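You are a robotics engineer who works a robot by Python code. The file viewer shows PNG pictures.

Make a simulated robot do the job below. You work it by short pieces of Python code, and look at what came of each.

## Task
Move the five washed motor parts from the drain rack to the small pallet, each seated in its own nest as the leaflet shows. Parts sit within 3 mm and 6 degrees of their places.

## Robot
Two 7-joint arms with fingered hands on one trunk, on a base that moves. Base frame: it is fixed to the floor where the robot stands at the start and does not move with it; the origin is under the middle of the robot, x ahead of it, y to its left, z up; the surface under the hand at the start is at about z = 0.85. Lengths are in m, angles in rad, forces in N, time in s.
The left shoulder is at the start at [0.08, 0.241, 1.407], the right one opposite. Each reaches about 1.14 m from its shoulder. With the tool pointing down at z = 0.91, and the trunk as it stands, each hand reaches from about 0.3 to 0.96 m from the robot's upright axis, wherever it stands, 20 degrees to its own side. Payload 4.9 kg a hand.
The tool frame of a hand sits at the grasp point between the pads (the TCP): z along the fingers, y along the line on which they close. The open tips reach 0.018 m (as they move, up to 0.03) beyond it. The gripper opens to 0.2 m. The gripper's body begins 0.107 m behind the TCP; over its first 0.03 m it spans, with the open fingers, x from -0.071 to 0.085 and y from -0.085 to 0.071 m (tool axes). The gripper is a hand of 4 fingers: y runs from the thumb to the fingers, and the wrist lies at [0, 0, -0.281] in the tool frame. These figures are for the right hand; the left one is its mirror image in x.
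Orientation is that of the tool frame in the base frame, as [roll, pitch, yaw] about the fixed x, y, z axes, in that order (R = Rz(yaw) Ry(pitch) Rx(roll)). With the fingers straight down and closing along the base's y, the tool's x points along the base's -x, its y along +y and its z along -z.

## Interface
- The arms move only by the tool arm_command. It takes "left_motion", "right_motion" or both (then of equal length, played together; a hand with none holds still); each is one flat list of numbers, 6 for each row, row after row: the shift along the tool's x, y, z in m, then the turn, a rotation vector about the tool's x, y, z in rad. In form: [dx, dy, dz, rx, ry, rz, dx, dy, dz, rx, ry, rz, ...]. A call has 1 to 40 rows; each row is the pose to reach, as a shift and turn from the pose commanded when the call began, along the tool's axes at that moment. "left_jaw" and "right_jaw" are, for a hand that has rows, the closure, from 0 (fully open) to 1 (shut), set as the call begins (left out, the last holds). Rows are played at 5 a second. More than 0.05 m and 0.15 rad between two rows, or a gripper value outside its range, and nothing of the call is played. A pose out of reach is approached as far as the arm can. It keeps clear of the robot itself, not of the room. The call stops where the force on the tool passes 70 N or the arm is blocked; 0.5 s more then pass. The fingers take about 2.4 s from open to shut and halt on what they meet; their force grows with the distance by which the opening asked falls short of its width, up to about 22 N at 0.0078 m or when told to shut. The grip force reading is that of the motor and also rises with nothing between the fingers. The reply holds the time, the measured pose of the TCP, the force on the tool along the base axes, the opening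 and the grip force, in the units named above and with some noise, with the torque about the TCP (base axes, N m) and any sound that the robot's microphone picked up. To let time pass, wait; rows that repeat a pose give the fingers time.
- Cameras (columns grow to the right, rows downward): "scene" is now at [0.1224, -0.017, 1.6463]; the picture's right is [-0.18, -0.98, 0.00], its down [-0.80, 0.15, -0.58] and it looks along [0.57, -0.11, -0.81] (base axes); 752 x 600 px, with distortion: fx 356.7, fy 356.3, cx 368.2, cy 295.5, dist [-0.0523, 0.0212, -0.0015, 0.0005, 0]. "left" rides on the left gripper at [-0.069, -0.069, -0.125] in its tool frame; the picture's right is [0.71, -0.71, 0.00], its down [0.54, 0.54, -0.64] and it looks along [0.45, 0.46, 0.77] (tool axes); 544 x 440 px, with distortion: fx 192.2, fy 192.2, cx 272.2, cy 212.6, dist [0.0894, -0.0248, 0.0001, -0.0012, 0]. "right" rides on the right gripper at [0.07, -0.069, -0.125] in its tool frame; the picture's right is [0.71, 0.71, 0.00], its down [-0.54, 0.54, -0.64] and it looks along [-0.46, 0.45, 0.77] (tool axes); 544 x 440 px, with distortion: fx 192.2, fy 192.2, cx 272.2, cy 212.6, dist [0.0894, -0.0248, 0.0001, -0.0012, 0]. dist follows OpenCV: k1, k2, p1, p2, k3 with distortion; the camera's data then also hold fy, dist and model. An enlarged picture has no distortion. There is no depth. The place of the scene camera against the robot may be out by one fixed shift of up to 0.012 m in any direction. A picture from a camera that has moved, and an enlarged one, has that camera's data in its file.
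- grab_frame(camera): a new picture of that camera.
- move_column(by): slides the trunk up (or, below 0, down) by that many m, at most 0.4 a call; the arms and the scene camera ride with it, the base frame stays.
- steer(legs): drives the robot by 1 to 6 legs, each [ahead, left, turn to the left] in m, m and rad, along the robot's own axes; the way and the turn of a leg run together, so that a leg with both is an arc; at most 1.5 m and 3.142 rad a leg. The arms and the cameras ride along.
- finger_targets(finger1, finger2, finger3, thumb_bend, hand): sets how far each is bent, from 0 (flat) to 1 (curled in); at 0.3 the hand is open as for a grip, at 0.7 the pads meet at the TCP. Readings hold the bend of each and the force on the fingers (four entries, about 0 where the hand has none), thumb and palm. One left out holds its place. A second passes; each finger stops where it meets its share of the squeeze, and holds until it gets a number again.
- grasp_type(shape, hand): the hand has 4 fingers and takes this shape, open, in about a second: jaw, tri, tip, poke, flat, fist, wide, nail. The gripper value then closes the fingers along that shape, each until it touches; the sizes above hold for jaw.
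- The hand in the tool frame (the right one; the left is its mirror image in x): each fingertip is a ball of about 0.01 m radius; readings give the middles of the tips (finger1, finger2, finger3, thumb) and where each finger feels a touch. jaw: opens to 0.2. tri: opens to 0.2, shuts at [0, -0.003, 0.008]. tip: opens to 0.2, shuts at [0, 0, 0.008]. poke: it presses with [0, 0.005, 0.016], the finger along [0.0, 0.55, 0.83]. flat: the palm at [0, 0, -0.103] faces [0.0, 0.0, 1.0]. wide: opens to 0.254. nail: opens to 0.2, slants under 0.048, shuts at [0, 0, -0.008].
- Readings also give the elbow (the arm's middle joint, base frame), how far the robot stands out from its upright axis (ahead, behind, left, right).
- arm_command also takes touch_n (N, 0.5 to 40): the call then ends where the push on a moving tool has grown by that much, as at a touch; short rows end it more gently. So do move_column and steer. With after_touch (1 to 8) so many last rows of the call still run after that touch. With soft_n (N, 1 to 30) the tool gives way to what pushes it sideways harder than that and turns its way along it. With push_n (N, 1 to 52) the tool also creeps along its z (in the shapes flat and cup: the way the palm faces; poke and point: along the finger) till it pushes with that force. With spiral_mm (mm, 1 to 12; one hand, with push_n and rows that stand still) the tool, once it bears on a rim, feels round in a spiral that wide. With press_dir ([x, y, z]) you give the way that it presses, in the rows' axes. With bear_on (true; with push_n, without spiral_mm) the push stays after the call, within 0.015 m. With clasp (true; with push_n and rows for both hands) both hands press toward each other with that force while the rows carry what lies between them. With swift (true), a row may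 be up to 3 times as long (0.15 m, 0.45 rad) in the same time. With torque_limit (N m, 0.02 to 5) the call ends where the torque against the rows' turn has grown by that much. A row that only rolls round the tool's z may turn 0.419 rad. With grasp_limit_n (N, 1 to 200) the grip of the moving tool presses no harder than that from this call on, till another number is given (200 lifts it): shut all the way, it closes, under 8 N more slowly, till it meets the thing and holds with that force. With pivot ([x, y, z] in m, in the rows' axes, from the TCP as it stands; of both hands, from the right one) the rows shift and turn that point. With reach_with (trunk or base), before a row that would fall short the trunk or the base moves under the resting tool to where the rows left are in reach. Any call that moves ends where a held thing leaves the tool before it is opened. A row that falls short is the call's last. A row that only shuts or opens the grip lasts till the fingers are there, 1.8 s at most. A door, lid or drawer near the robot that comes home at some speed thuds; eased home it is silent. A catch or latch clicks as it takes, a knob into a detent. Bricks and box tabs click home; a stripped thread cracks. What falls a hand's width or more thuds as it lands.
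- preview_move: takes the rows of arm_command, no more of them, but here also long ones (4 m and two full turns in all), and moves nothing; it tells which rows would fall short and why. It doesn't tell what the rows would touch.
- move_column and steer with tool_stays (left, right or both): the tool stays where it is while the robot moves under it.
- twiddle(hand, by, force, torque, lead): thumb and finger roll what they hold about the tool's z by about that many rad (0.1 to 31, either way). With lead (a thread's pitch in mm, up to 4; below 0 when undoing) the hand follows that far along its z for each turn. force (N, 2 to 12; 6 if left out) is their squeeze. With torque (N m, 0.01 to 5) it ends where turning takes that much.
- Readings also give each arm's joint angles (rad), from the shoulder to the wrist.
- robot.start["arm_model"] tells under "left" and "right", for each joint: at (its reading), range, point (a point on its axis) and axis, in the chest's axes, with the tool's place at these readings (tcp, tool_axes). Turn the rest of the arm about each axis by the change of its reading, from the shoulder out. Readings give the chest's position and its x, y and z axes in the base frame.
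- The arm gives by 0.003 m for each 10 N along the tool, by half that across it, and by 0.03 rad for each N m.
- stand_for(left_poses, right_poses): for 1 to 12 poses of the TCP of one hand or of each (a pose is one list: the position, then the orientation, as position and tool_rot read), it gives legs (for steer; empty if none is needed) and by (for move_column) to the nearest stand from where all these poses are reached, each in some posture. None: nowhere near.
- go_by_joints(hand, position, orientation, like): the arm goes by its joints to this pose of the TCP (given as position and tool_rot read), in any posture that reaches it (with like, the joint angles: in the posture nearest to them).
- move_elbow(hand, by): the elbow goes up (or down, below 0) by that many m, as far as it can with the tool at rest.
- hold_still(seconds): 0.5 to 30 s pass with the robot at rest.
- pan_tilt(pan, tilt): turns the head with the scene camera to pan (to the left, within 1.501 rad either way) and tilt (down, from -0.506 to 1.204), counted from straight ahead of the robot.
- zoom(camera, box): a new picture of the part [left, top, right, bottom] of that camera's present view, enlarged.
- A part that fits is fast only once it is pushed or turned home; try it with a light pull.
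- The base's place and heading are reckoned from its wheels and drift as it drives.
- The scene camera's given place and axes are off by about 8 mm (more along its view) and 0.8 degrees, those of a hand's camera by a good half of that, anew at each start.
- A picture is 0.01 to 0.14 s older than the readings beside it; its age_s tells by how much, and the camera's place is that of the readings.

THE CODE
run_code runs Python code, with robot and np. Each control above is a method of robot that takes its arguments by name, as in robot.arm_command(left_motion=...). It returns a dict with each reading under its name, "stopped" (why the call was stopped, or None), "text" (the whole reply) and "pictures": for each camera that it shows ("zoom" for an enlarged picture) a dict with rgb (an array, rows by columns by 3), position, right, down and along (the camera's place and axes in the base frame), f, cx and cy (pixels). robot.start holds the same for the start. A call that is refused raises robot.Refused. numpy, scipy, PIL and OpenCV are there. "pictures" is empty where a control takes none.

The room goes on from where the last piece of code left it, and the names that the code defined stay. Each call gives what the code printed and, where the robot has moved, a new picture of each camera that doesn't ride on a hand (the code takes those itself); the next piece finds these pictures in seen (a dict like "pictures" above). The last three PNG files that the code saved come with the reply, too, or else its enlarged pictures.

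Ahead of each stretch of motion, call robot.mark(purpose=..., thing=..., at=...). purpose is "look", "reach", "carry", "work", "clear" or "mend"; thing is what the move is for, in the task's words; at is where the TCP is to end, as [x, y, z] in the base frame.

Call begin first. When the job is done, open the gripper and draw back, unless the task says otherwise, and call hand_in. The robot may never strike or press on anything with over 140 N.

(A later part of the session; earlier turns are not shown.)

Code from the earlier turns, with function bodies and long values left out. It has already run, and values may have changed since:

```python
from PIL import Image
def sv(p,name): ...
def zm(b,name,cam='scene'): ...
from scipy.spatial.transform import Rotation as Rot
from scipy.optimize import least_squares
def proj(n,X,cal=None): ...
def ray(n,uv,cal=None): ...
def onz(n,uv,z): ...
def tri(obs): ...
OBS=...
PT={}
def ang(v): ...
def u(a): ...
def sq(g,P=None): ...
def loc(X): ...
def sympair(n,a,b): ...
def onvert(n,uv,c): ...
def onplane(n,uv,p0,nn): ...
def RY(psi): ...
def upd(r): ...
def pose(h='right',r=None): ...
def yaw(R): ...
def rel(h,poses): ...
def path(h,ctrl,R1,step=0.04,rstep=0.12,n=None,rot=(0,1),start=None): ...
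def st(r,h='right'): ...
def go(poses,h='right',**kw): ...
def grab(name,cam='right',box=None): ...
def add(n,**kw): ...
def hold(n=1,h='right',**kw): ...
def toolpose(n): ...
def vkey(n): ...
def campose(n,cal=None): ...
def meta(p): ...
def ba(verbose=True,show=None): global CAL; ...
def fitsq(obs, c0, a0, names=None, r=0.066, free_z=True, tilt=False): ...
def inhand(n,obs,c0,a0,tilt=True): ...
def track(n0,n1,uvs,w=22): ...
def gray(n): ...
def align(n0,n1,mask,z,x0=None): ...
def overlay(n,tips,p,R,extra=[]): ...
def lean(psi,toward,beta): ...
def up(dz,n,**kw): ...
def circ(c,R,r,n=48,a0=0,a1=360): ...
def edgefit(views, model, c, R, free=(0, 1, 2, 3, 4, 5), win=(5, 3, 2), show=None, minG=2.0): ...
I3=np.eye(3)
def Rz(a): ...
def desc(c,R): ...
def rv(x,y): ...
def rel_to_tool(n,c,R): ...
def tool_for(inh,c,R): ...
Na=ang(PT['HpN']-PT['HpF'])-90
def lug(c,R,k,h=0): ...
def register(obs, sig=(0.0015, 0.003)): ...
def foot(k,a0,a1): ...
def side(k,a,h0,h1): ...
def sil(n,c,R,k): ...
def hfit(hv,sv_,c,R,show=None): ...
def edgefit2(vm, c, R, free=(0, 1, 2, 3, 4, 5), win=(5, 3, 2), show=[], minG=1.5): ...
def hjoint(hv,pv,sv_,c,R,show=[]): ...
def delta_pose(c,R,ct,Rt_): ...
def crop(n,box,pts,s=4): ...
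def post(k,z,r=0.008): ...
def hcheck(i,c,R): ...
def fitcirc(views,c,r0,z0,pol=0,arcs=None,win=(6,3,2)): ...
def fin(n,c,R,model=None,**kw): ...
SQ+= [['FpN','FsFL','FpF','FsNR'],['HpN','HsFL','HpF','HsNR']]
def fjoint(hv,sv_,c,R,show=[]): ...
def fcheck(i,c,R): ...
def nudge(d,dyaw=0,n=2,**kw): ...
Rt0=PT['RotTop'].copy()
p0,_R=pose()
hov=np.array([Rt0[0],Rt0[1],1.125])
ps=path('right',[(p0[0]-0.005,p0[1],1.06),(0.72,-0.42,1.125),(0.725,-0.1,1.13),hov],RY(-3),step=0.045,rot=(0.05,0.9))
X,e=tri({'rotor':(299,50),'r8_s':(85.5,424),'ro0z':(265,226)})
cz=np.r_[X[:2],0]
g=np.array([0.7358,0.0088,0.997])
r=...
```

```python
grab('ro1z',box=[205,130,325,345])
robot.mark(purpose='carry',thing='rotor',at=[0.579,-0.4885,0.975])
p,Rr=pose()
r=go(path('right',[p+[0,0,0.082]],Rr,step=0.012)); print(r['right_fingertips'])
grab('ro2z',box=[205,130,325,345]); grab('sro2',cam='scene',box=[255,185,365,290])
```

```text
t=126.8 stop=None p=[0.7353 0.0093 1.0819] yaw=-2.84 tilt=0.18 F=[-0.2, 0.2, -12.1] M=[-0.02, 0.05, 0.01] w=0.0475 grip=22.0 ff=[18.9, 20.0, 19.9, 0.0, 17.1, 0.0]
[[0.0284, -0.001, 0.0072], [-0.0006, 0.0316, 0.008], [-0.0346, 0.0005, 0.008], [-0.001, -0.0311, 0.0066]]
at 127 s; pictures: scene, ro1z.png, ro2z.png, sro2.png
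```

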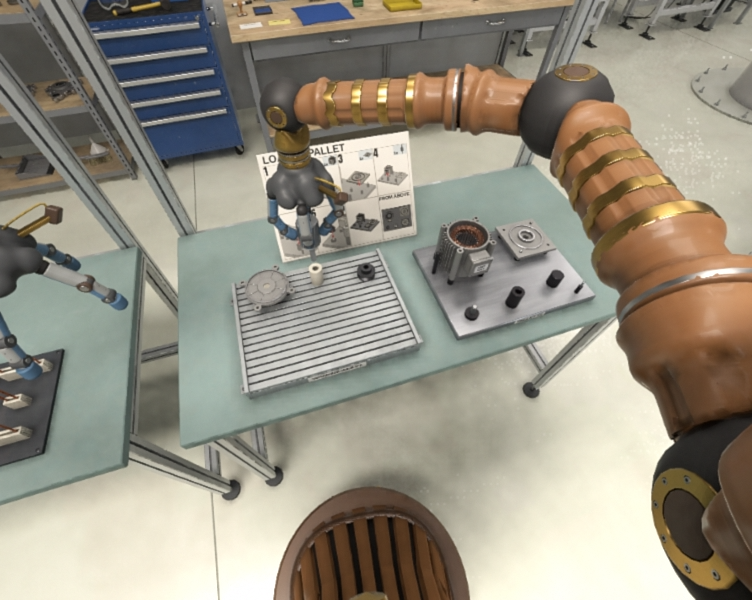

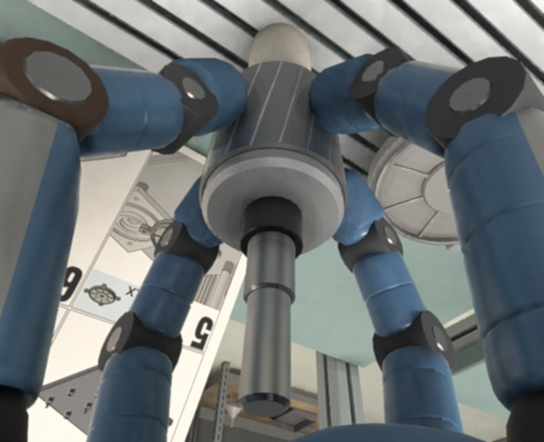

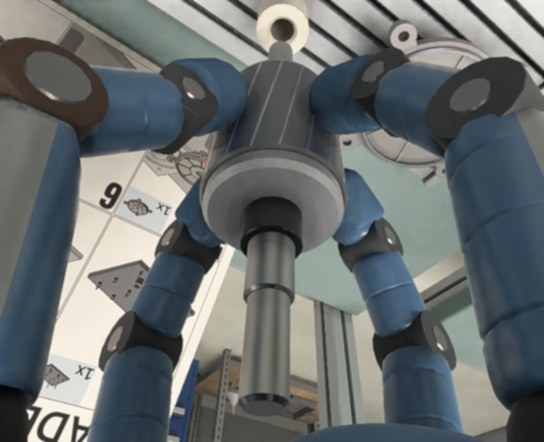

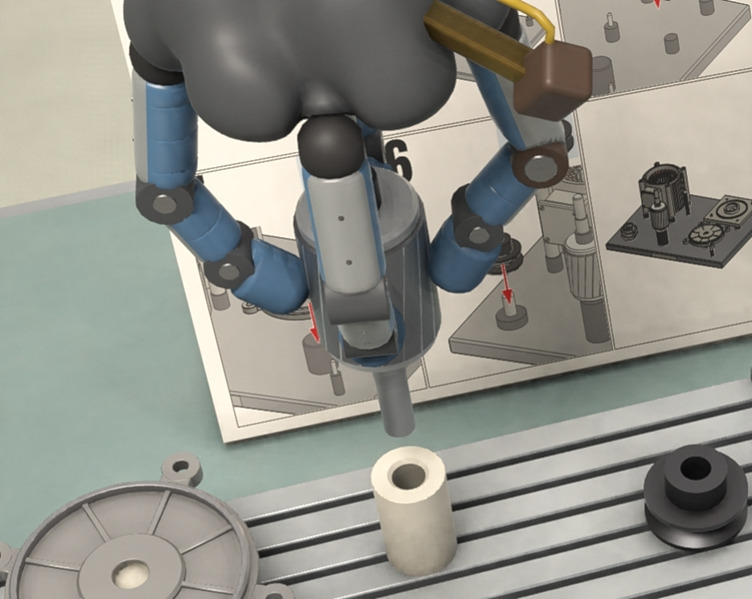

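```python
Xt,e=tri({'sro2':(399,426),'ro2z':(281,52.5)}); p,Rt=toolpose('ro2z'); tipT=Rt.T@(Xt-p); print(Xt,e,tipT)
print('peg top',tri({'sro2':(408,475),'ro2z':(283,27)}))
p1,Rt1=toolpose('ro1z'); topT=Rt1.T@(np.array([0.7361,0.0089,1.0914])-p1); print(topT,proj('ro1z',p1+Rt1@topT),track('ro1z','ro2z',{0:(265,400),1:(272,230)},18))
o,d=ray('ro2z',(265,404)); L=np.linalg.norm(topT-tipT); 
s=least_squares(lambda t:[np.linalg.norm(o+t[0]*d-Xt)-L],[0.1]); top=o+s.x[0]*d; print(L,top,Rt.T@(top-p))
SL=PT['Sleeve']; print(SL,proj('s17',SL))
```

```text
[0.737  0.0083 0.9851] 0.0004556620179008213 [-0.0016 -0.0002  0.097 ]
peg top (array([0.7342, 0.0074, 0.9539]), np.float64(0.0013777109134551714))
[-0.0029  0.0004 -0.0915] [[267.0962 402.3289]] {0: (264.5, 400.1), 1: (271.3, 230.3)}
0.1885715570568143 [0.7393 0.0094 1.1736] [-0.004   0.0008 -0.0915]
[ 0.579  -0.4885  0.9352] [[204.5486 245.8105]]
at 127 s; pictures: none, as the robot has not moved
```

```python
topT=(topT+Rt.T@(top-p))/2
ax=(tipT-topT)/np.linalg.norm(tipT-topT)
Rfix=Rot.from_rotvec(np.cross(ax,[0,0,1])).as_matrix()   # tool rotation that makes the rotor vertical
Rn=RY(-3)@Rfix; print(Rn@ax)
pt=SL+[0,0,0.006]-Rn@tipT
p0,_R=pose()
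ps=path('right',[(0.60,-0.12,1.085),(0.575,-0.33,1.08),(pt[0],pt[1],1.07),pt],Rn,step=0.04)
print(len(ps),robot.preview_move(right_motion=rel('right',ps))['text'])
r=go(ps); print(pt,r['right_fingertips'])
grab('ro3z',box=[235,115,315,180]); grab('sro3',cam='scene',box=[480,240,570,312])
print(proj('ro3z',SL),proj('sro3',SL)); p,Rt=toolpose('ro3z'); print(p+Rt@tipT-SL,proj('ro3z',p+Rt@tipT),proj('sro3',p+Rt@tipT))
```

```text
[-0. -0. -1.]
18 every row is in reach
right fingertips at the last pose, as now bent (base frame): [[0.546, -0.487, 1.029], [0.576, -0.456, 1.028], [0.609, -0.49, 1.029], [0.573, -0.519, 1.029]]
t=131.4 stop=None p=[ 0.5754 -0.4899  1.0352] yaw=-3.18 tilt=0.66 F=[0.2, -1.1, -12.0] M=[0.0, 0.07, -0.03] w=0.0475 grip=22.2 ff=[17.6, 20.4, 19.8, 0.0, 16.2, 0.1]
[ 0.5765 -0.4886  1.0382] [[0.028, 0.0015, 0.0071], [0.0001, 0.0329, 0.0079], [-0.0346, 0.0005, 0.008], [-0.001, -0.0311, 0.0066]]
[[231.1292 280.5044]] [[311.8406 415.5331]]
[-0.0028 -0.0013  0.0043] [[235.7421 275.2393]] [[324.3524 413.9267]]
at 131 s; pictures: scene, ro3z.png, sro3.png
```

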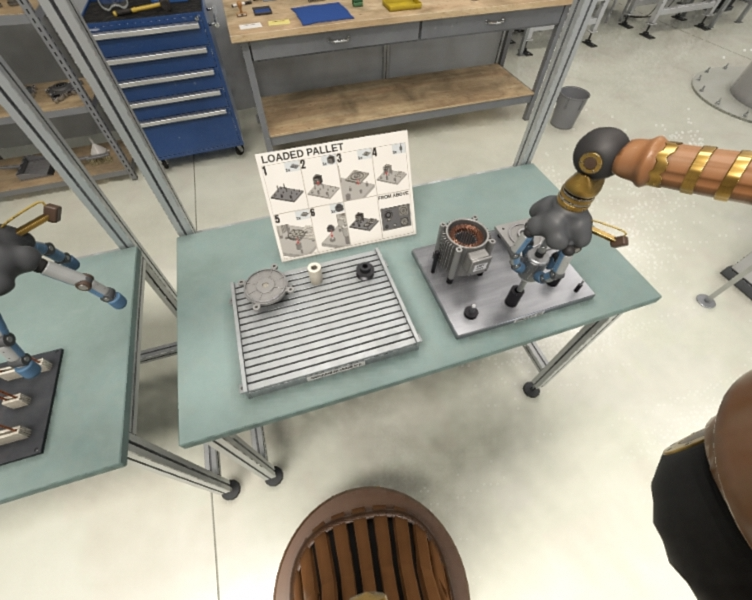

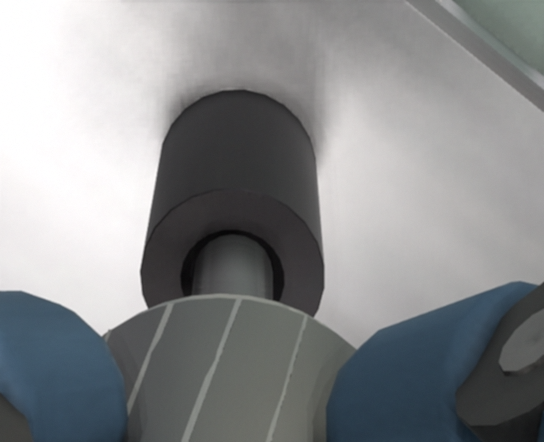

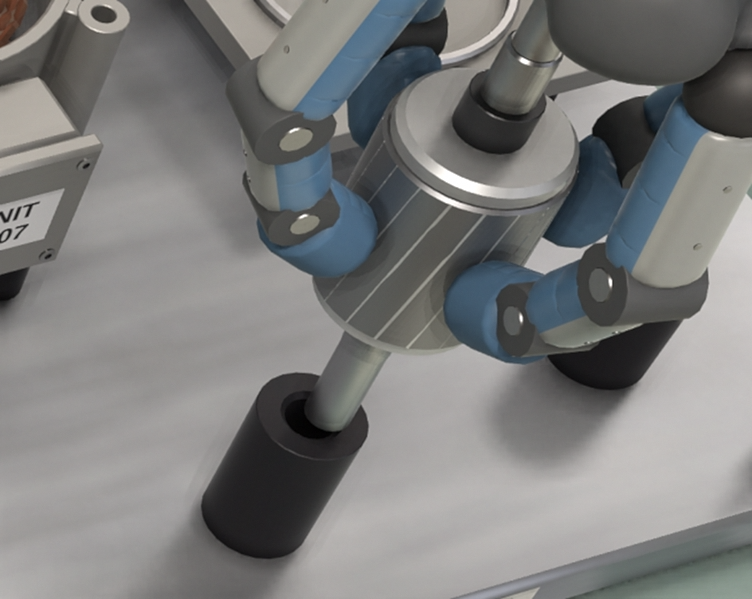

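```python
a,e1=tri({'ro3z':(232.5,279),'sro3':(312,414)}); b,e2=tri({'ro3z':(233,269),'sro3':(328,414.5)}); d=b-a; print(a,b,d*1000,e1,e2)
p,Rr=pose(); corr=np.r_[-d[:2],0]*0.9
ps=[(p+corr*min(1,(i+1)/2)+[0,0,-dz],Rr) for i,dz in enumerate([0.0005,0.002,0.005,0.009,0.013,0.018,0.023,0.028,0.033,0.038,0.043,0.048,0.053,0.057,0.061,0.064])]
r=go(ps,touch_n=9); print('down',p[2]-r['right_position'][2],r['right_fingertips'])
grab('ro4z',box=[235,115,315,180]); grab('sro4',cam='scene',box=[480,240,570,312])
```

```text
[ 0.5788 -0.4885  0.9357] [ 0.5758 -0.4909  0.9394] [-3.0758 -2.3397  3.6822] 0.00037371752255144843 7.768396286109766e-05
t=135.2 stop=stopped in row 16 (right hand): the force on the tool changed by as much as was asked; the commanded pose now lies on the row's line, as far along as the tool got p=[ 0.5773 -0.487   0.9818] yaw=-3.18 tilt=0.61 F=[-0.3, -1.4, -9.4] M=[-0.06, 0.03, -0.01] w=0.0475 grip=22.2 ff=[18.5, 20.5, 19.7, 0.0, 17.3, 0.1]
down 0.05339999999999989 [[0.028, 0.0015, 0.0071], [0.0001, 0.0329, 0.0079], [-0.0344, 0.0009, 0.0078], [-0.001, -0.0311, 0.0066]]
at 135 s; pictures: scene, ro4z.png, sro4.png
```

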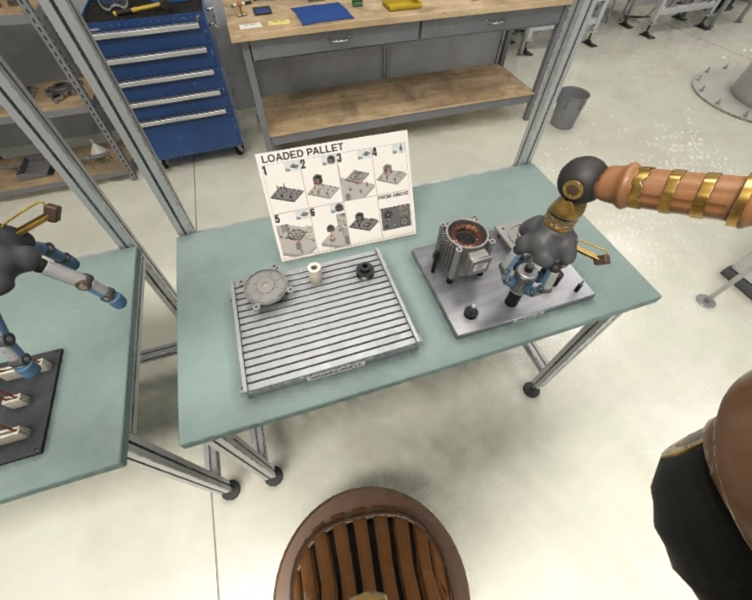

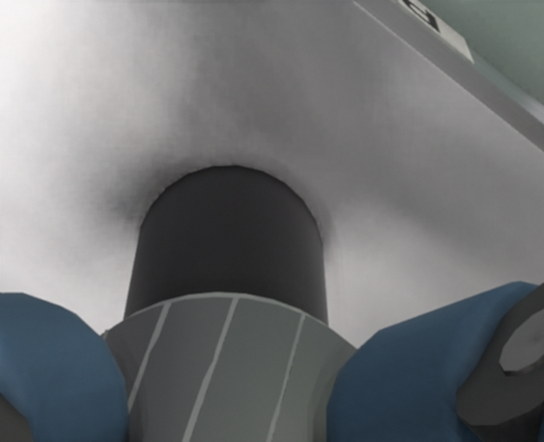

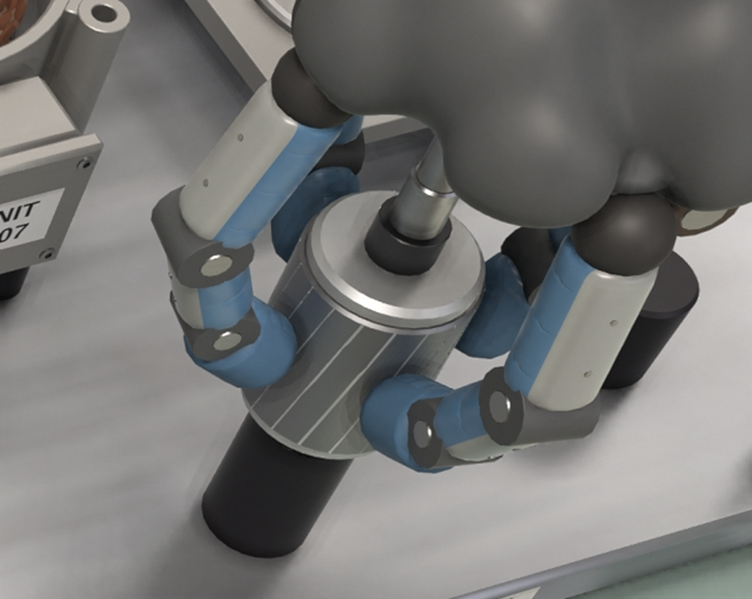

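```python
r=up(-0.0035,2)
p0,Rr=pose()
robot.mark(purpose='clear',thing='rotor',at=[float(p0[0]),float(p0[1]),1.11])
r=hold(1,right_jaw=0.33)
ba(show=['Sc']); Sc,Sa,_=sq(SQ[1]); psiS=Sa+45; print(Sc,Sa)
VS=['shield','r8_s','ro0s','l_s']
print('rim top',fitcirc(VS,Sc,0.0565,0.0,0)); print('rim bottom',fitcirc(['shield','r8_s'],Sc,0.0565,-0.009,0,arcs=(-35,35))); print('spigot',fitcirc(VS,Sc,0.052,0.004,0)); print('hub',fitcirc(VS,Sc,0.0235,0.004,0))
Image.fromarray(crop('shield',(0,60,600,599),[(circ(Sc+[0,0,z],I3,0.0565,120)[0],col) for z,col in [(0,(255,0,0)),(-0.009,(0,255,0))]],2)).save('a.png')
Image.fromarray(crop('r8_s',(230,100,500,320),[(circ(Sc+[0,0,z],I3,0.0565,120)[0],col) for z,col in [(0,(255,0,0)),(-0.009,(0,255,0))]],4)).save('b.png')
```

```text
t=135.6 stop=None p=[ 0.577  -0.4869  0.9815] yaw=-3.41 tilt=0.59 F=[1.6, -3.5, -2.2] M=[-0.06, -0.03, -0.02] w=0.0475 grip=22.0 ff=[18.6, 20.5, 20.2, 0.1, 18.5, 0.0]
t=138.7 stop=None p=[ 0.5763 -0.4859  0.9825] yaw=-3.30 tilt=0.65 F=[-0.8, -0.6, 0.1] M=[-0.01, 0.03, -0.02] w=0.1342 grip=0.1 ff=[0.0, 0.1, 0.1, 0.0, 0.0, 0.0]
cost 34.160576155361476
scene [-0.0009  0.0003  0.0118 -0.0041  0.0014  0.0052]
left [-0.0012  0.0018  0.0093  0.0002 -0.0021  0.0015]
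right [ 0.0024  0.0034 -0.0018  0.0034  0.0003 -0.0071]
RodL [ 0.7198 -0.3147  0.964 ] sd [0.8 0.7 2.3] {'s_p1': [0.2, -0.8]}
FsFL [ 0.8155 -0.559   0.8989] sd [1.3 0.8 2.4] {'r_p3': [-1.9, 1.5]}
FpN [ 0.7229 -0.5703  0.9163] sd [1.3 0.8 2.4] {'r_p3': [0.8, -0.6]}
Pul [ 0.7347 -0.1243  0.9301] sd [1.  0.6 2.5] {'r_h': [0.1, -0.9]}
Sright [0.6872 0.0752 0.9393] sd [0.7 0.7 2.5] {'r_h': [0.5, 1.2]}
Sc [0.7111 0.1365 0.9429] sd [0.7 0.7 2.5] {}
HsFL [ 0.7691 -0.3381  0.8991] sd [0.9 0.7 2.4] {'r_p1': [0.0, 0.7]}
[0.7112 0.1368 0.9395] -21.229315705276967
rim top (array([ 0.0559, -0.    ]), np.float64(0.7402859978454819))
rim bottom (array([ 0.0554, -0.0082]), np.float64(0.22632111621655276))
spigot (array([0.0517, 0.0022]), np.float64(0.9756458508290751))
hub (array([0.0224, 0.0032]), np.float64(0.24804540161184102))
at 139 s; pictures: scene, a.png, b.png
```

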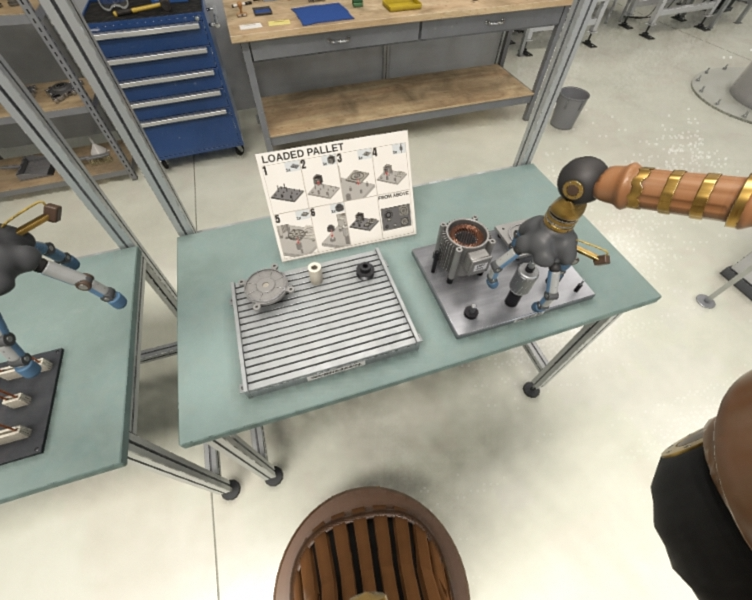

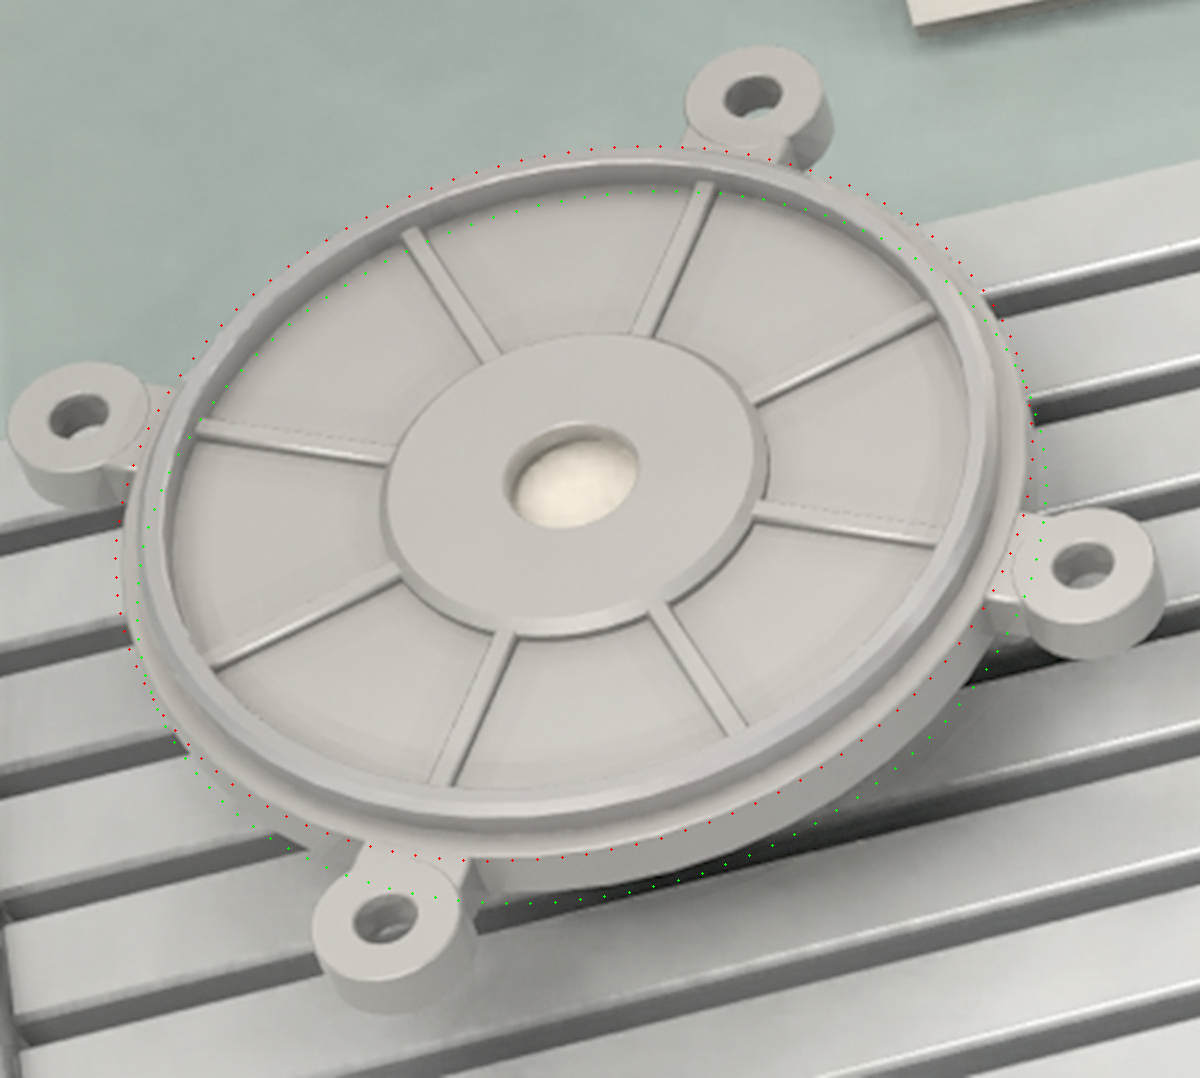

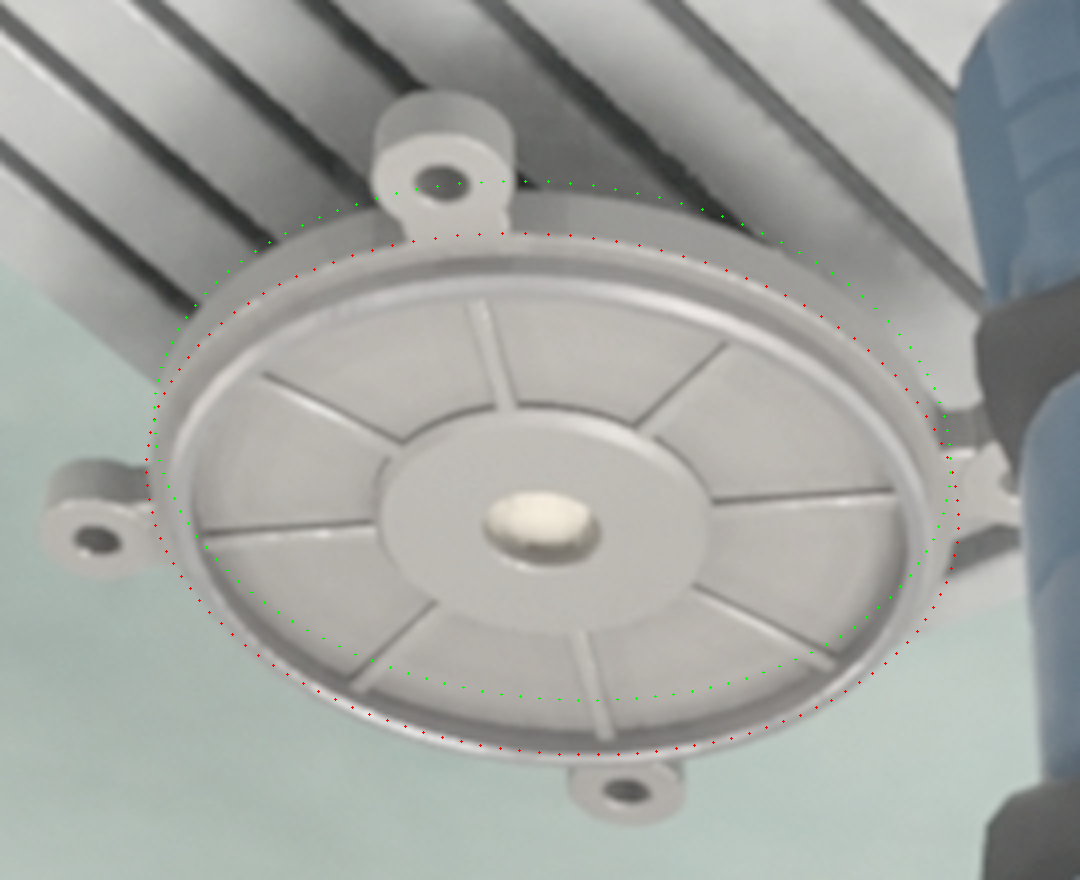

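```python
p0,Rr=pose()
g=np.array([Sc[0],Sc[1],0.932])
ps=path('right',[(p0[0],p0[1],1.125),(0.60,-0.36,1.125),(0.69,0.08,1.07),(g[0],g[1],1.04),g],RY(psiS),step=0.045,rot=(0.2,0.8))
print(len(ps),robot.preview_move(right_motion=rel('right',ps))['text']); print(np.round([p for p,_ in ps],3))
```

```text
25 every row is in reach
right fingertips at the last pose, as now bent (base frame): [[0.642, 0.106, 0.92], [0.68, 0.207, 0.919], [0.781, 0.167, 0.919], [0.742, 0.066, 0.92]]
[[ 0.576 -0.486  0.989]
 [ 0.576 -0.486  1.003]
 [ 0.577 -0.484  1.024]
 [ 0.577 -0.481  1.051]
 [ 0.579 -0.472  1.085]
 [ 0.583 -0.448  1.118]
 [ 0.591 -0.407  1.125]
 [ 0.599 -0.365  1.122]
 [ 0.608 -0.323  1.118]
 [ 0.616 -0.281  1.114]
 [ 0.625 -0.239  1.109]
 [ 0.633 -0.196  1.104]
 [ 0.642 -0.154  1.099]
 [ 0.651 -0.112  1.094]
 [ 0.659 -0.07   1.088]
 [ 0.668 -0.028  1.083]
 [ 0.677  0.013  1.076]
 [ 0.687  0.055  1.069]
 [ 0.697  0.096  1.06 ]
 [ 0.707  0.124  1.034]
 [ 0.71   0.133  1.001]
 [ 0.711  0.136  0.973]
 [ 0.711  0.136  0.953]
 [ 0.711  0.137  0.939]
 [ 0.711  0.137  0.932]]
at 139 s; pictures: scene
```

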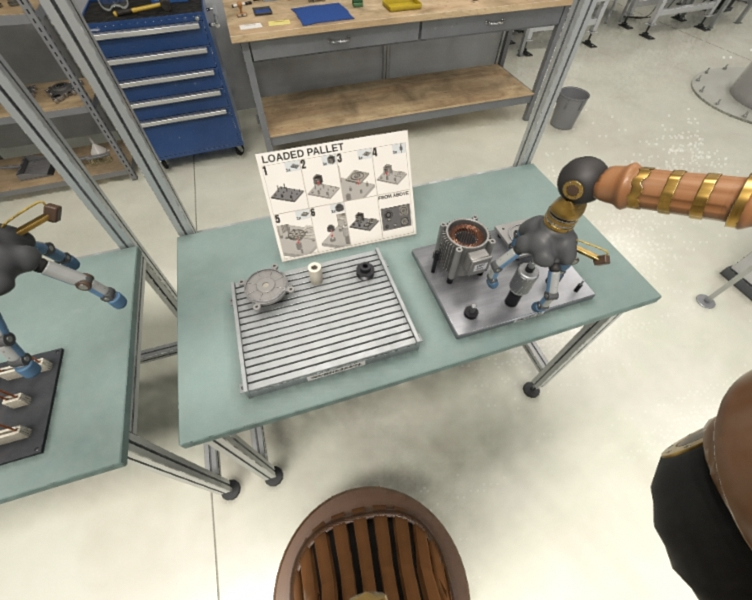

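```python
robot.mark(purpose='reach',thing='end shield',at=g.tolist())
r=go(ps)
BOXS=[135,85,415,315]
grab('e0',box=BOXS); grab('se0',cam='scene',box=[215,235,325,323])
MS=[circ([0,0,0.0032],I3,0.0224,40)+(0,),circ([0,0,0.0032],I3,0.0075,24)+(0,)]
for k in range(4): MS+=[circ(0.066*u(90*k),I3,0.0033,20)+(1,),circ(0.066*u(90*k),I3,0.0077,20,90*k-110,90*k+110)+(0,)]
c,R=fin('e0',Sc,Rz(Sa),model=MS,win=(8,4,2),show=['e0'])
```

```text
t=144.8 stop=None p=[0.7124 0.1372 0.9274] yaw=23.93 tilt=0.07 F=[-0.3, 0.4, -0.6] M=[-0.03, -0.02, 0.01] w=0.1343 grip=0.0 ff=[0.0, 0.0, 0.0, 0.0, 0.0, 0.0]
c=[0.7118 0.1334 0.9401] a=-21.47 tilt=[-0.1386 -0.2313] [('e0', 166, 0.64)]
   in tool [ 0.0026 -0.0015 -0.0129] rot [ 0.1525 -0.2163 45.407 ]
at 145 s; pictures: scene, e0.png, se0.png, fit_e0.png
```

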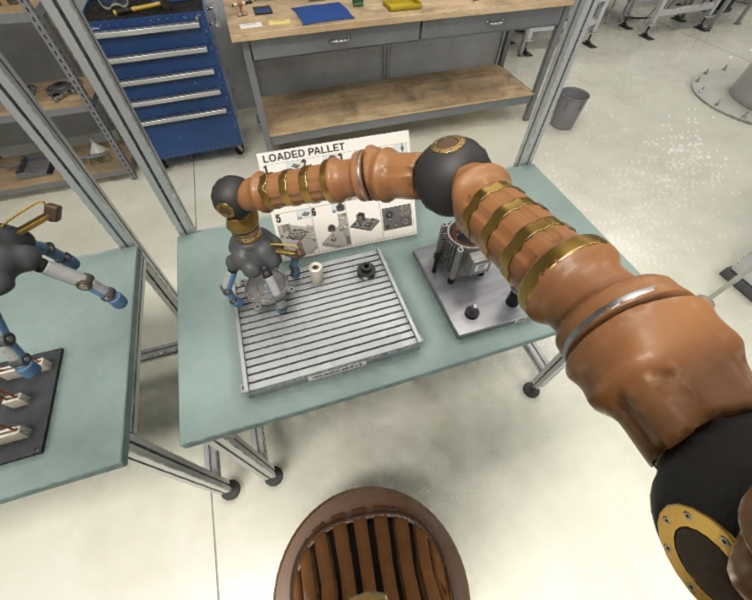

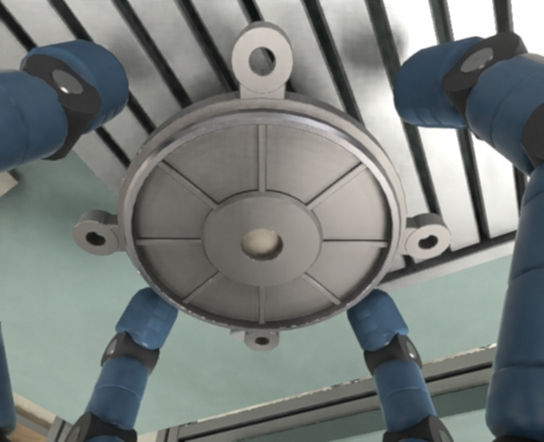

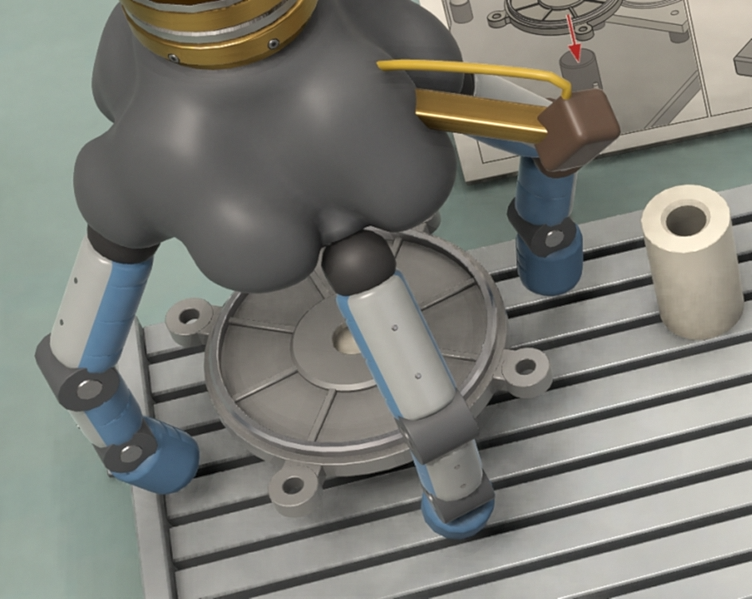

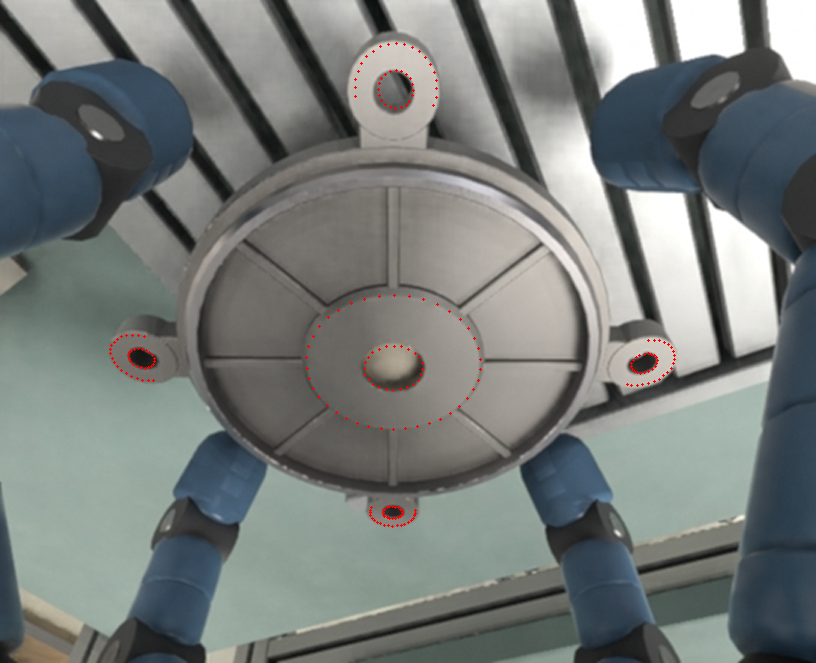

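```python
MS=[circ([0,0,0.0032],I3,0.0224,40)+(0,),circ([0,0,0.0032],I3,0.0075,24)+(0,)]
for k in range(4): MS+=[circ(0.066*u(90*k),I3,0.0034,20)+(1,),circ(0.066*u(90*k),I3,0.0085,20,90*k-110,90*k+110)+(0,)]
c,R=fin('e0',c,R,model=MS,win=(4,3,2)); a,_b=rel_to_tool('e0',c,R)
d=a-np.array([0,0,-0.0075])
r=upd(robot.arm_command(right_motion=[float(x) for f in (0.5,1) for x in list(d*f)+[0,0,0]])); st(r)
grab('e1',box=BOXS); c,R=fin('e1',c,R,model=MS,win=(8,4,2)); a,_b=rel_to_tool('e1',c,R)
if abs(a[2]+0.0075)<0.0016:
    r=hold(1,right_jaw=1.0)
    if min(np.array(r['right_finger forces'])[[0,1,2,4]])<12: r=hold(2)
    print(r['right_fingertips'],r.get('right_touch'))
    grab('e2',box=BOXS); c,R=fin('e2',c,R,model=MS,win=(8,4,2))
```

```text
c=[0.7122 0.1337 0.9396] a=-21.26 tilt=[-0.0213  0.0196] [('e0', 207, 0.42)]
   in tool [ 0.0022 -0.0015 -0.0125] rot [ 0.0265  0.0386 45.2002]
t=145.7 stop=None p=[0.7107 0.1354 0.9325] yaw=23.93 tilt=0.07 F=[0.0, 0.5, 0.0] M=[0.02, -0.02, -0.01] w=0.1343 grip=0.0 ff=[0.0, 0.0, 0.0, 0.1, 0.1, 0.1]
c=[0.7099 0.1344 0.9393] a=-21.24 tilt=[0.013  0.2643] [('e1', 210, 0.36)]
   in tool [-0.0003  0.0006 -0.0072] rot [ 0.0274  0.0366 45.1782]
t=147.6 stop=None p=[0.7106 0.1343 0.9323] yaw=23.93 tilt=0.12 F=[-0.2, -0.1, 0.0] M=[0.0, 0.01, 0.02] w=0.1022 grip=21.6 ff=[19.0, 19.9, 20.0, 0.0, 20.1, 0.0]
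[[0.0596, -0.0004, 0.0079], [0.0015, 0.0623, 0.0084], [-0.0631, -0.0004, 0.0085], [0.0005, -0.0596, 0.0081]] [[0.0523, 0.0003, 0.0086], [0.0013, 0.055, 0.0065], [-0.0577, 0.0006, 0.0066], [-0.0006, -0.0531, 0.0087]]
c=[0.7106 0.1348 0.941 ] a=-21.01 tilt=[ 0.5001 -0.0604] [('e2', 210, 0.41)]
   in tool [ 0.     -0.0001 -0.0082] rot [-0.502  -0.2142 44.8945]
at 148 s; pictures: scene, e1.png, e2.png
```

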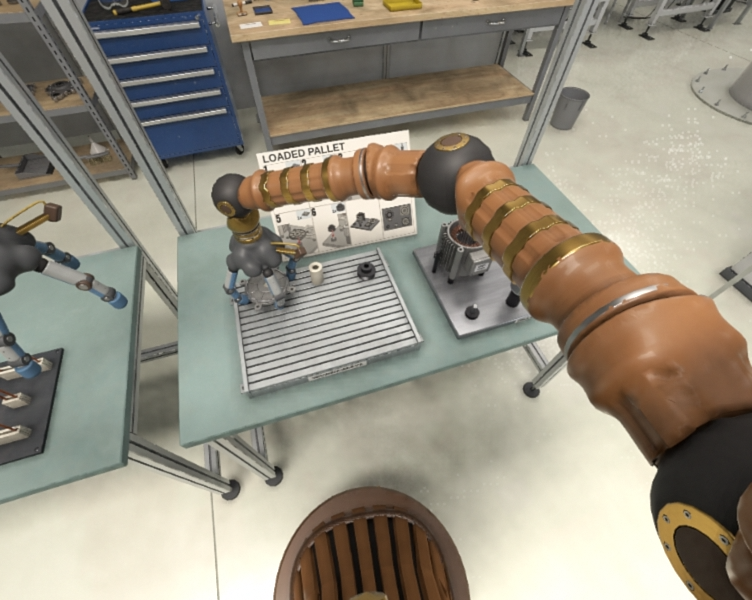

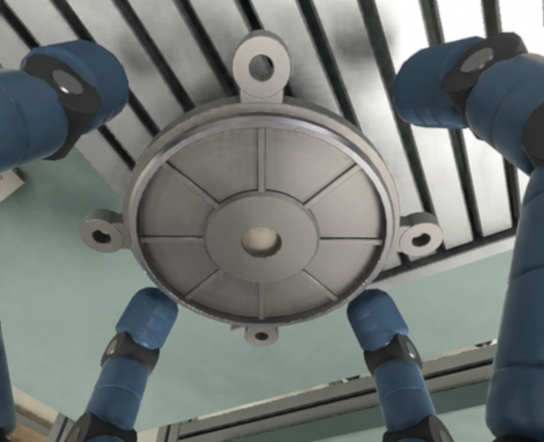

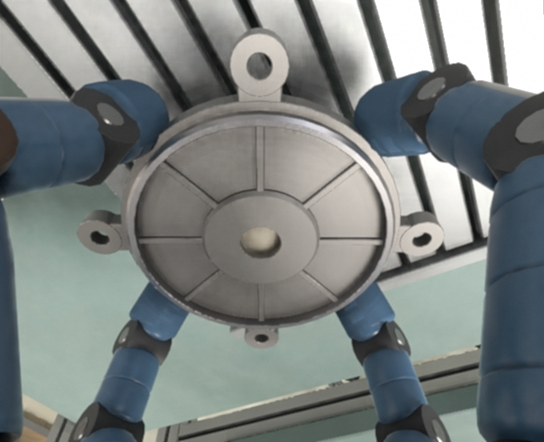

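```python
INS=rel_to_tool('e2',c,R)
robot.mark(purpose='carry',thing='end shield',at=[0.6196,-0.6274,0.915])
p,Rr=pose()
r=go(path('right',[p+[0,0,0.035]],Rr,step=0.008)); print(r['right_fingertips'],r.get('right_touch'))
grab('e3',box=BOXS); p,Rt=toolpose('e3'); c,R=fin('e3',p+Rt@INS[0],Rt@INS[1],model=MS,win=(8,4,2))
register({'s17':{'Sleeve':(204.5,246)}},sig=(0.0005,0.001))
add('s17',ShPost=(489,128),ShPin=(679.5,177.5),Sleeve=(204.5,246)); add('sn11',ShPost=(524,494),ShPin=(686,537),FpN=(302.5,354),FsFL=(191.5,248.5)); add('r12_s',ShPost=(322,140)); add('r12_h',RodR=(325,231))
print([onz('s17',(679.5,177.5),z) for z in (0.928,0.93)], onz('s17',(619,251),0.880),onz('s17',(444,189),0.880))
print('shoulder',onvert('s17',(654,208),np.array([0.5789,-0.6793,0])))
```

```text
t=149.3 stop=None p=[0.7092 0.1329 0.9679] yaw=23.93 tilt=0.12 F=[-0.2, -0.3, -2.8] M=[0.01, 0.01, -0.02] w=0.1022 grip=22.0 ff=[19.9, 20.5, 21.8, 0.0, 20.0, 0.0]
[[0.059, 0.001, 0.0079], [-0.0001, 0.0626, 0.0078], [-0.0631, -0.0004, 0.0085], [0.0005, -0.0596, 0.0081]] [[0.0537, 0.0014, 0.0083], [0.0002, 0.0562, 0.0069], [-0.0567, -0.0002, 0.0069], [0.0003, -0.0531, 0.008]]
c=[0.7092 0.1338 0.9777] a=-21.41 tilt=[ 0.7048 -0.1971] [('e3', 201, 0.31)]
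   in tool [-0.0004  0.     -0.0083] rot [-0.648  -0.2151 45.3723]
reg s17 [-0.0011 -0.0153  0.0003  0.0546 -0.0046 -0.0234] [-0. -0.]
[array([ 0.5793, -0.6807,  0.928 ]), array([ 0.5781, -0.6789,  0.93  ])] [ 0.5804 -0.6821  0.88  ] [ 0.6214 -0.63    0.88  ]
shoulder (np.float64(0.9104073252446934), np.float64(0.00029567992321809765))
at 149 s; pictures: scene, e3.png
```

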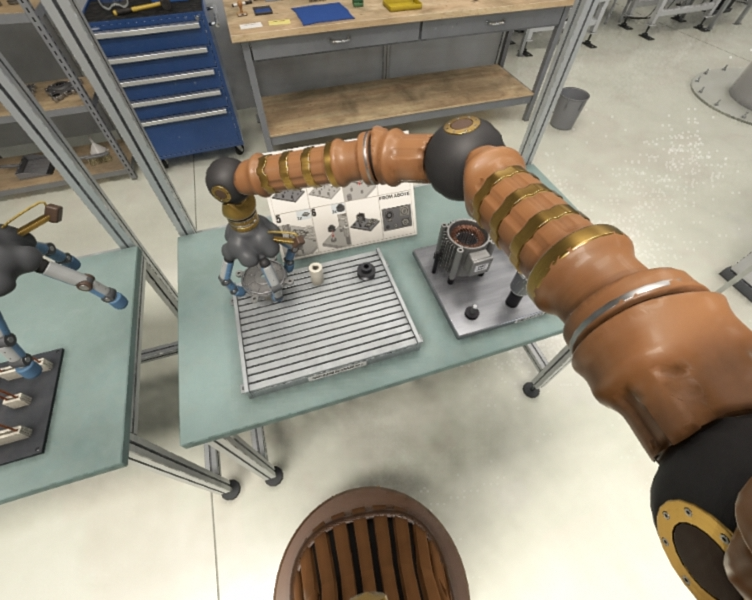

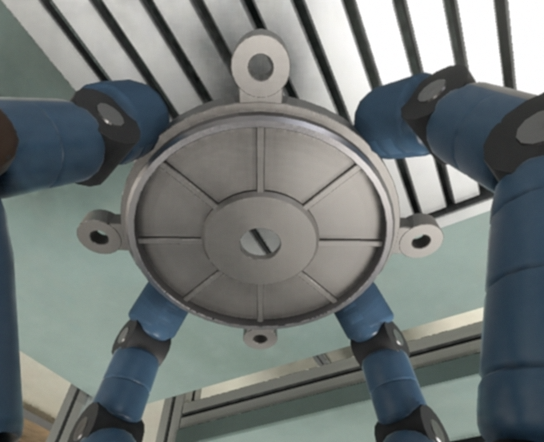

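```python
INS=rel_to_tool('e3',c,R)
SP=np.array([0.6198,-0.6276,0.9217]); SNa=Na   # lug 2 points to the pin at Na+180
pt,Rt=tool_for(INS,np.array([SP[0],SP[1],0.985]),Rz(SNa-90)); print(pt,yaw(Rt))
p0,_R=pose()
ps=path('right',[(p0[0],p0[1]-0.02,1.06),(0.69,-0.15,1.12),(0.65,-0.50,1.125),(pt[0],pt[1]-0.004,1.125),pt],Rt,step=0.042,rot=(0.1,0.7))
print(len(ps),robot.preview_move(right_motion=rel('right',ps))['text']); print(np.round([np.r_[p,np.linalg.norm(p[:2]-SL[:2])] for p,_ in ps],3)[-12:])
```

```text
[ 0.6194 -0.6278  0.9767] 7.296355029384654
29 every row is in reach
right fingertips at the last pose, as now bent (base frame): [[0.56, -0.633, 0.967], [0.611, -0.564, 0.966], [0.681, -0.618, 0.966], [0.626, -0.686, 0.967]]
[[ 0.658 -0.421  1.124  0.104]
 [ 0.653 -0.462  1.124  0.078]
 [ 0.647 -0.502  1.125  0.069]
 [ 0.64  -0.543  1.125  0.081]
 [ 0.631 -0.583  1.122  0.107]
 [ 0.624 -0.611  1.096  0.13 ]
 [ 0.621 -0.622  1.064  0.14 ]
 [ 0.62  -0.626  1.035  0.144]
 [ 0.62  -0.628  1.012  0.145]
 [ 0.619 -0.628  0.995  0.145]
 [ 0.619 -0.628  0.983  0.145]
 [ 0.619 -0.628  0.977  0.145]]
at 149 s; pictures: scene
```

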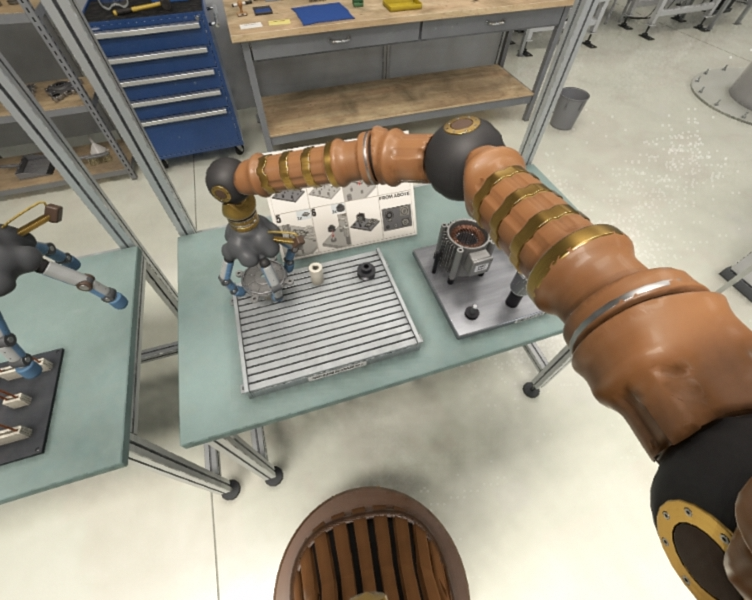

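```python
r=go(ps); print(r['right_fingertips'])
grab('e4',box=BOXS); grab('e4p',box=[225,55,305,135]); grab('se4',cam='scene',box=[510,215,620,303])
p,Rt=toolpose('e4'); c,R=fin('e4',p+Rt@INS[0],Rt@INS[1],model=MS,win=(8,4,2))
PIN=np.array([0.5789,-0.6800,0.929]); print(proj('e4p',PIN),proj('se4',PIN),proj('e4p',lug(c,R,3)))
```

```text
t=155.5 stop=stopped in row 29 (right hand): the held thing left the tool; the commanded pose is now the measured one p=[ 0.6188 -0.6265  0.9862] yaw=7.37 tilt=0.53 F=[-0.3, 0.1, -0.4] M=[0.03, -0.01, -0.03] w=0.0514 grip=22.0 ff=[3.9, 3.1, 4.9, 0.0, 3.7, 0.0]
[[0.0159, -0.0002, -0.0017], [-0.0005, 0.0168, -0.0024], [-0.0187, 0.0017, -0.0014], [0.0003, -0.0216, 0.0015]]
c=[ 0.6192 -0.6286  0.992 ] a=-38.57 tilt=[ 5.175  -2.6067] [('e4', 74, 0.56)]
   in tool [-0.0013 -0.0005 -0.0052] rot [-6.1664 -1.4418 45.9051]
[[295.0502 242.4848]] [[502.9858 439.2865]] [[293.6737 341.6379]]
at 155 s; pictures: scene, e4.png, e4p.png, se4.png
```

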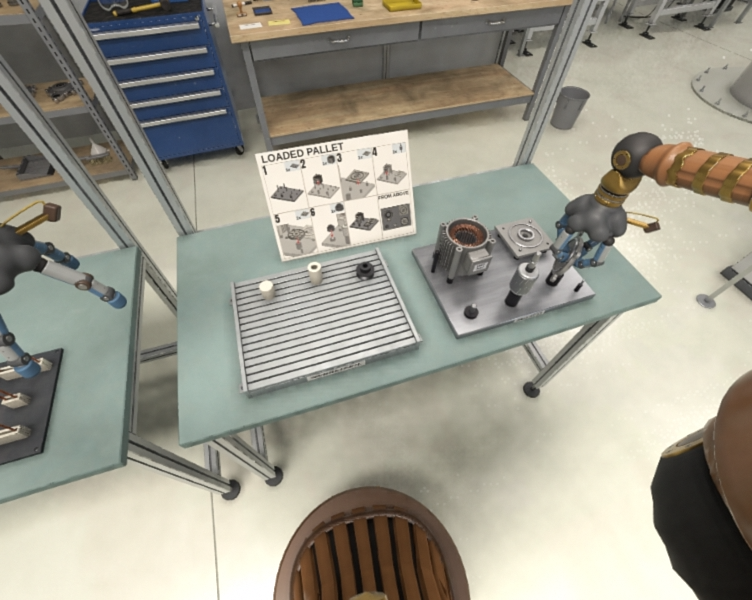

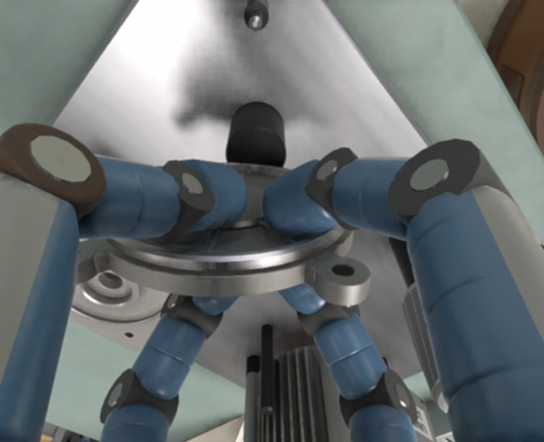

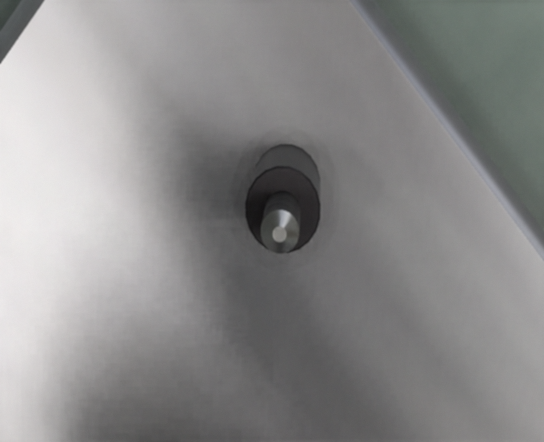

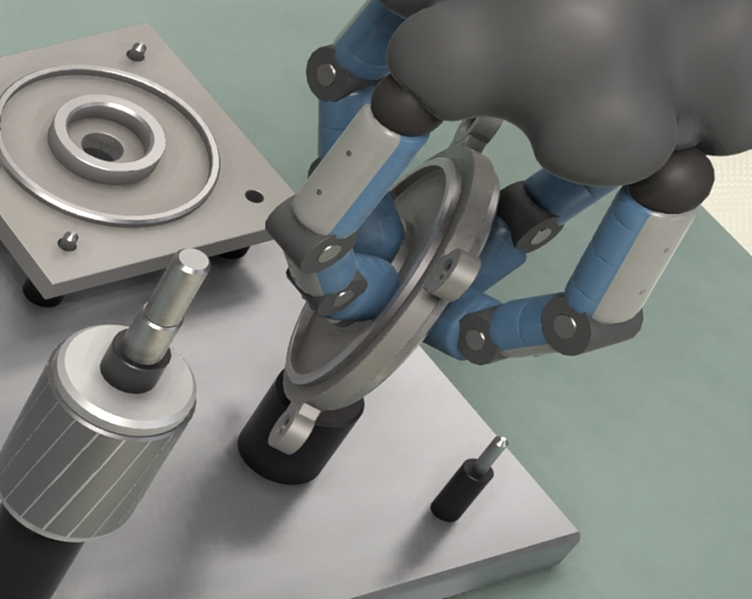

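```python
print(r['text'][r['text'].find('right_position'):])
grab('e5'); grab('e5z',box=[170,140,400,320]); grab('se5',cam='scene',box=[535,225,605,295])
```

```text
right_position: [0.6188, -0.6265, 0.9862]
right_tool_rot: [-3.137, -0.008, -3.013]
right_wrist_force: [-0.3, 0.1, -0.4]
right_moment: [0.03, -0.01, -0.03]
right_width: 0.0514
right_grip_force: 22.0
right_shape: jaw
right_bend: [0.71, 0.71, 0.7, 0.61]
right_finger forces: [3.9, 3.1, 4.9, 0.0, 3.7, 0.0]
right_fingertips: [[0.0159, -0.0002, -0.0017], [-0.0005, 0.0168, -0.0024], [-0.0187, 0.0017, -0.0014], [0.0003, -0.0216, 0.0015]]
right_touch: [[0.0109, 0.0044, -0.0026], [0.004, 0.0124, 0.0084], [-0.0138, -0.0025, -0.0021], [-0.0056, -0.0164, -0.0004]]
right_joint angles: [1.335, 1.531, -1.881, 1.529, 1.538, -1.262, -1.492]
right_elbow: [0.222, -0.6638, 1.3935]
right joints allow a turn about the tool's z of: [4.538, -1.396]
trunk travel left (down, up): [-0.445, 0.395]
robot x, y, heading: [0.0022, -0.0018, -0.002]
stands out: [0.701, 0.3, 0.755, 0.735]
chest position: [0.0043, 0.0005, 1.4276]
chest axes: [[1.0, 0.0, -0.0035], [0.0, 1.0, 0.0003], [0.0035, -0.0003, 1.0]]
head pan, tilt: [-0.185, 0.942]
stopped in row 29 (right hand): the held thing left the tool; the commanded pose is now the measured one
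at 155 s; pictures: e5.png, e5z.png, se5.png
```

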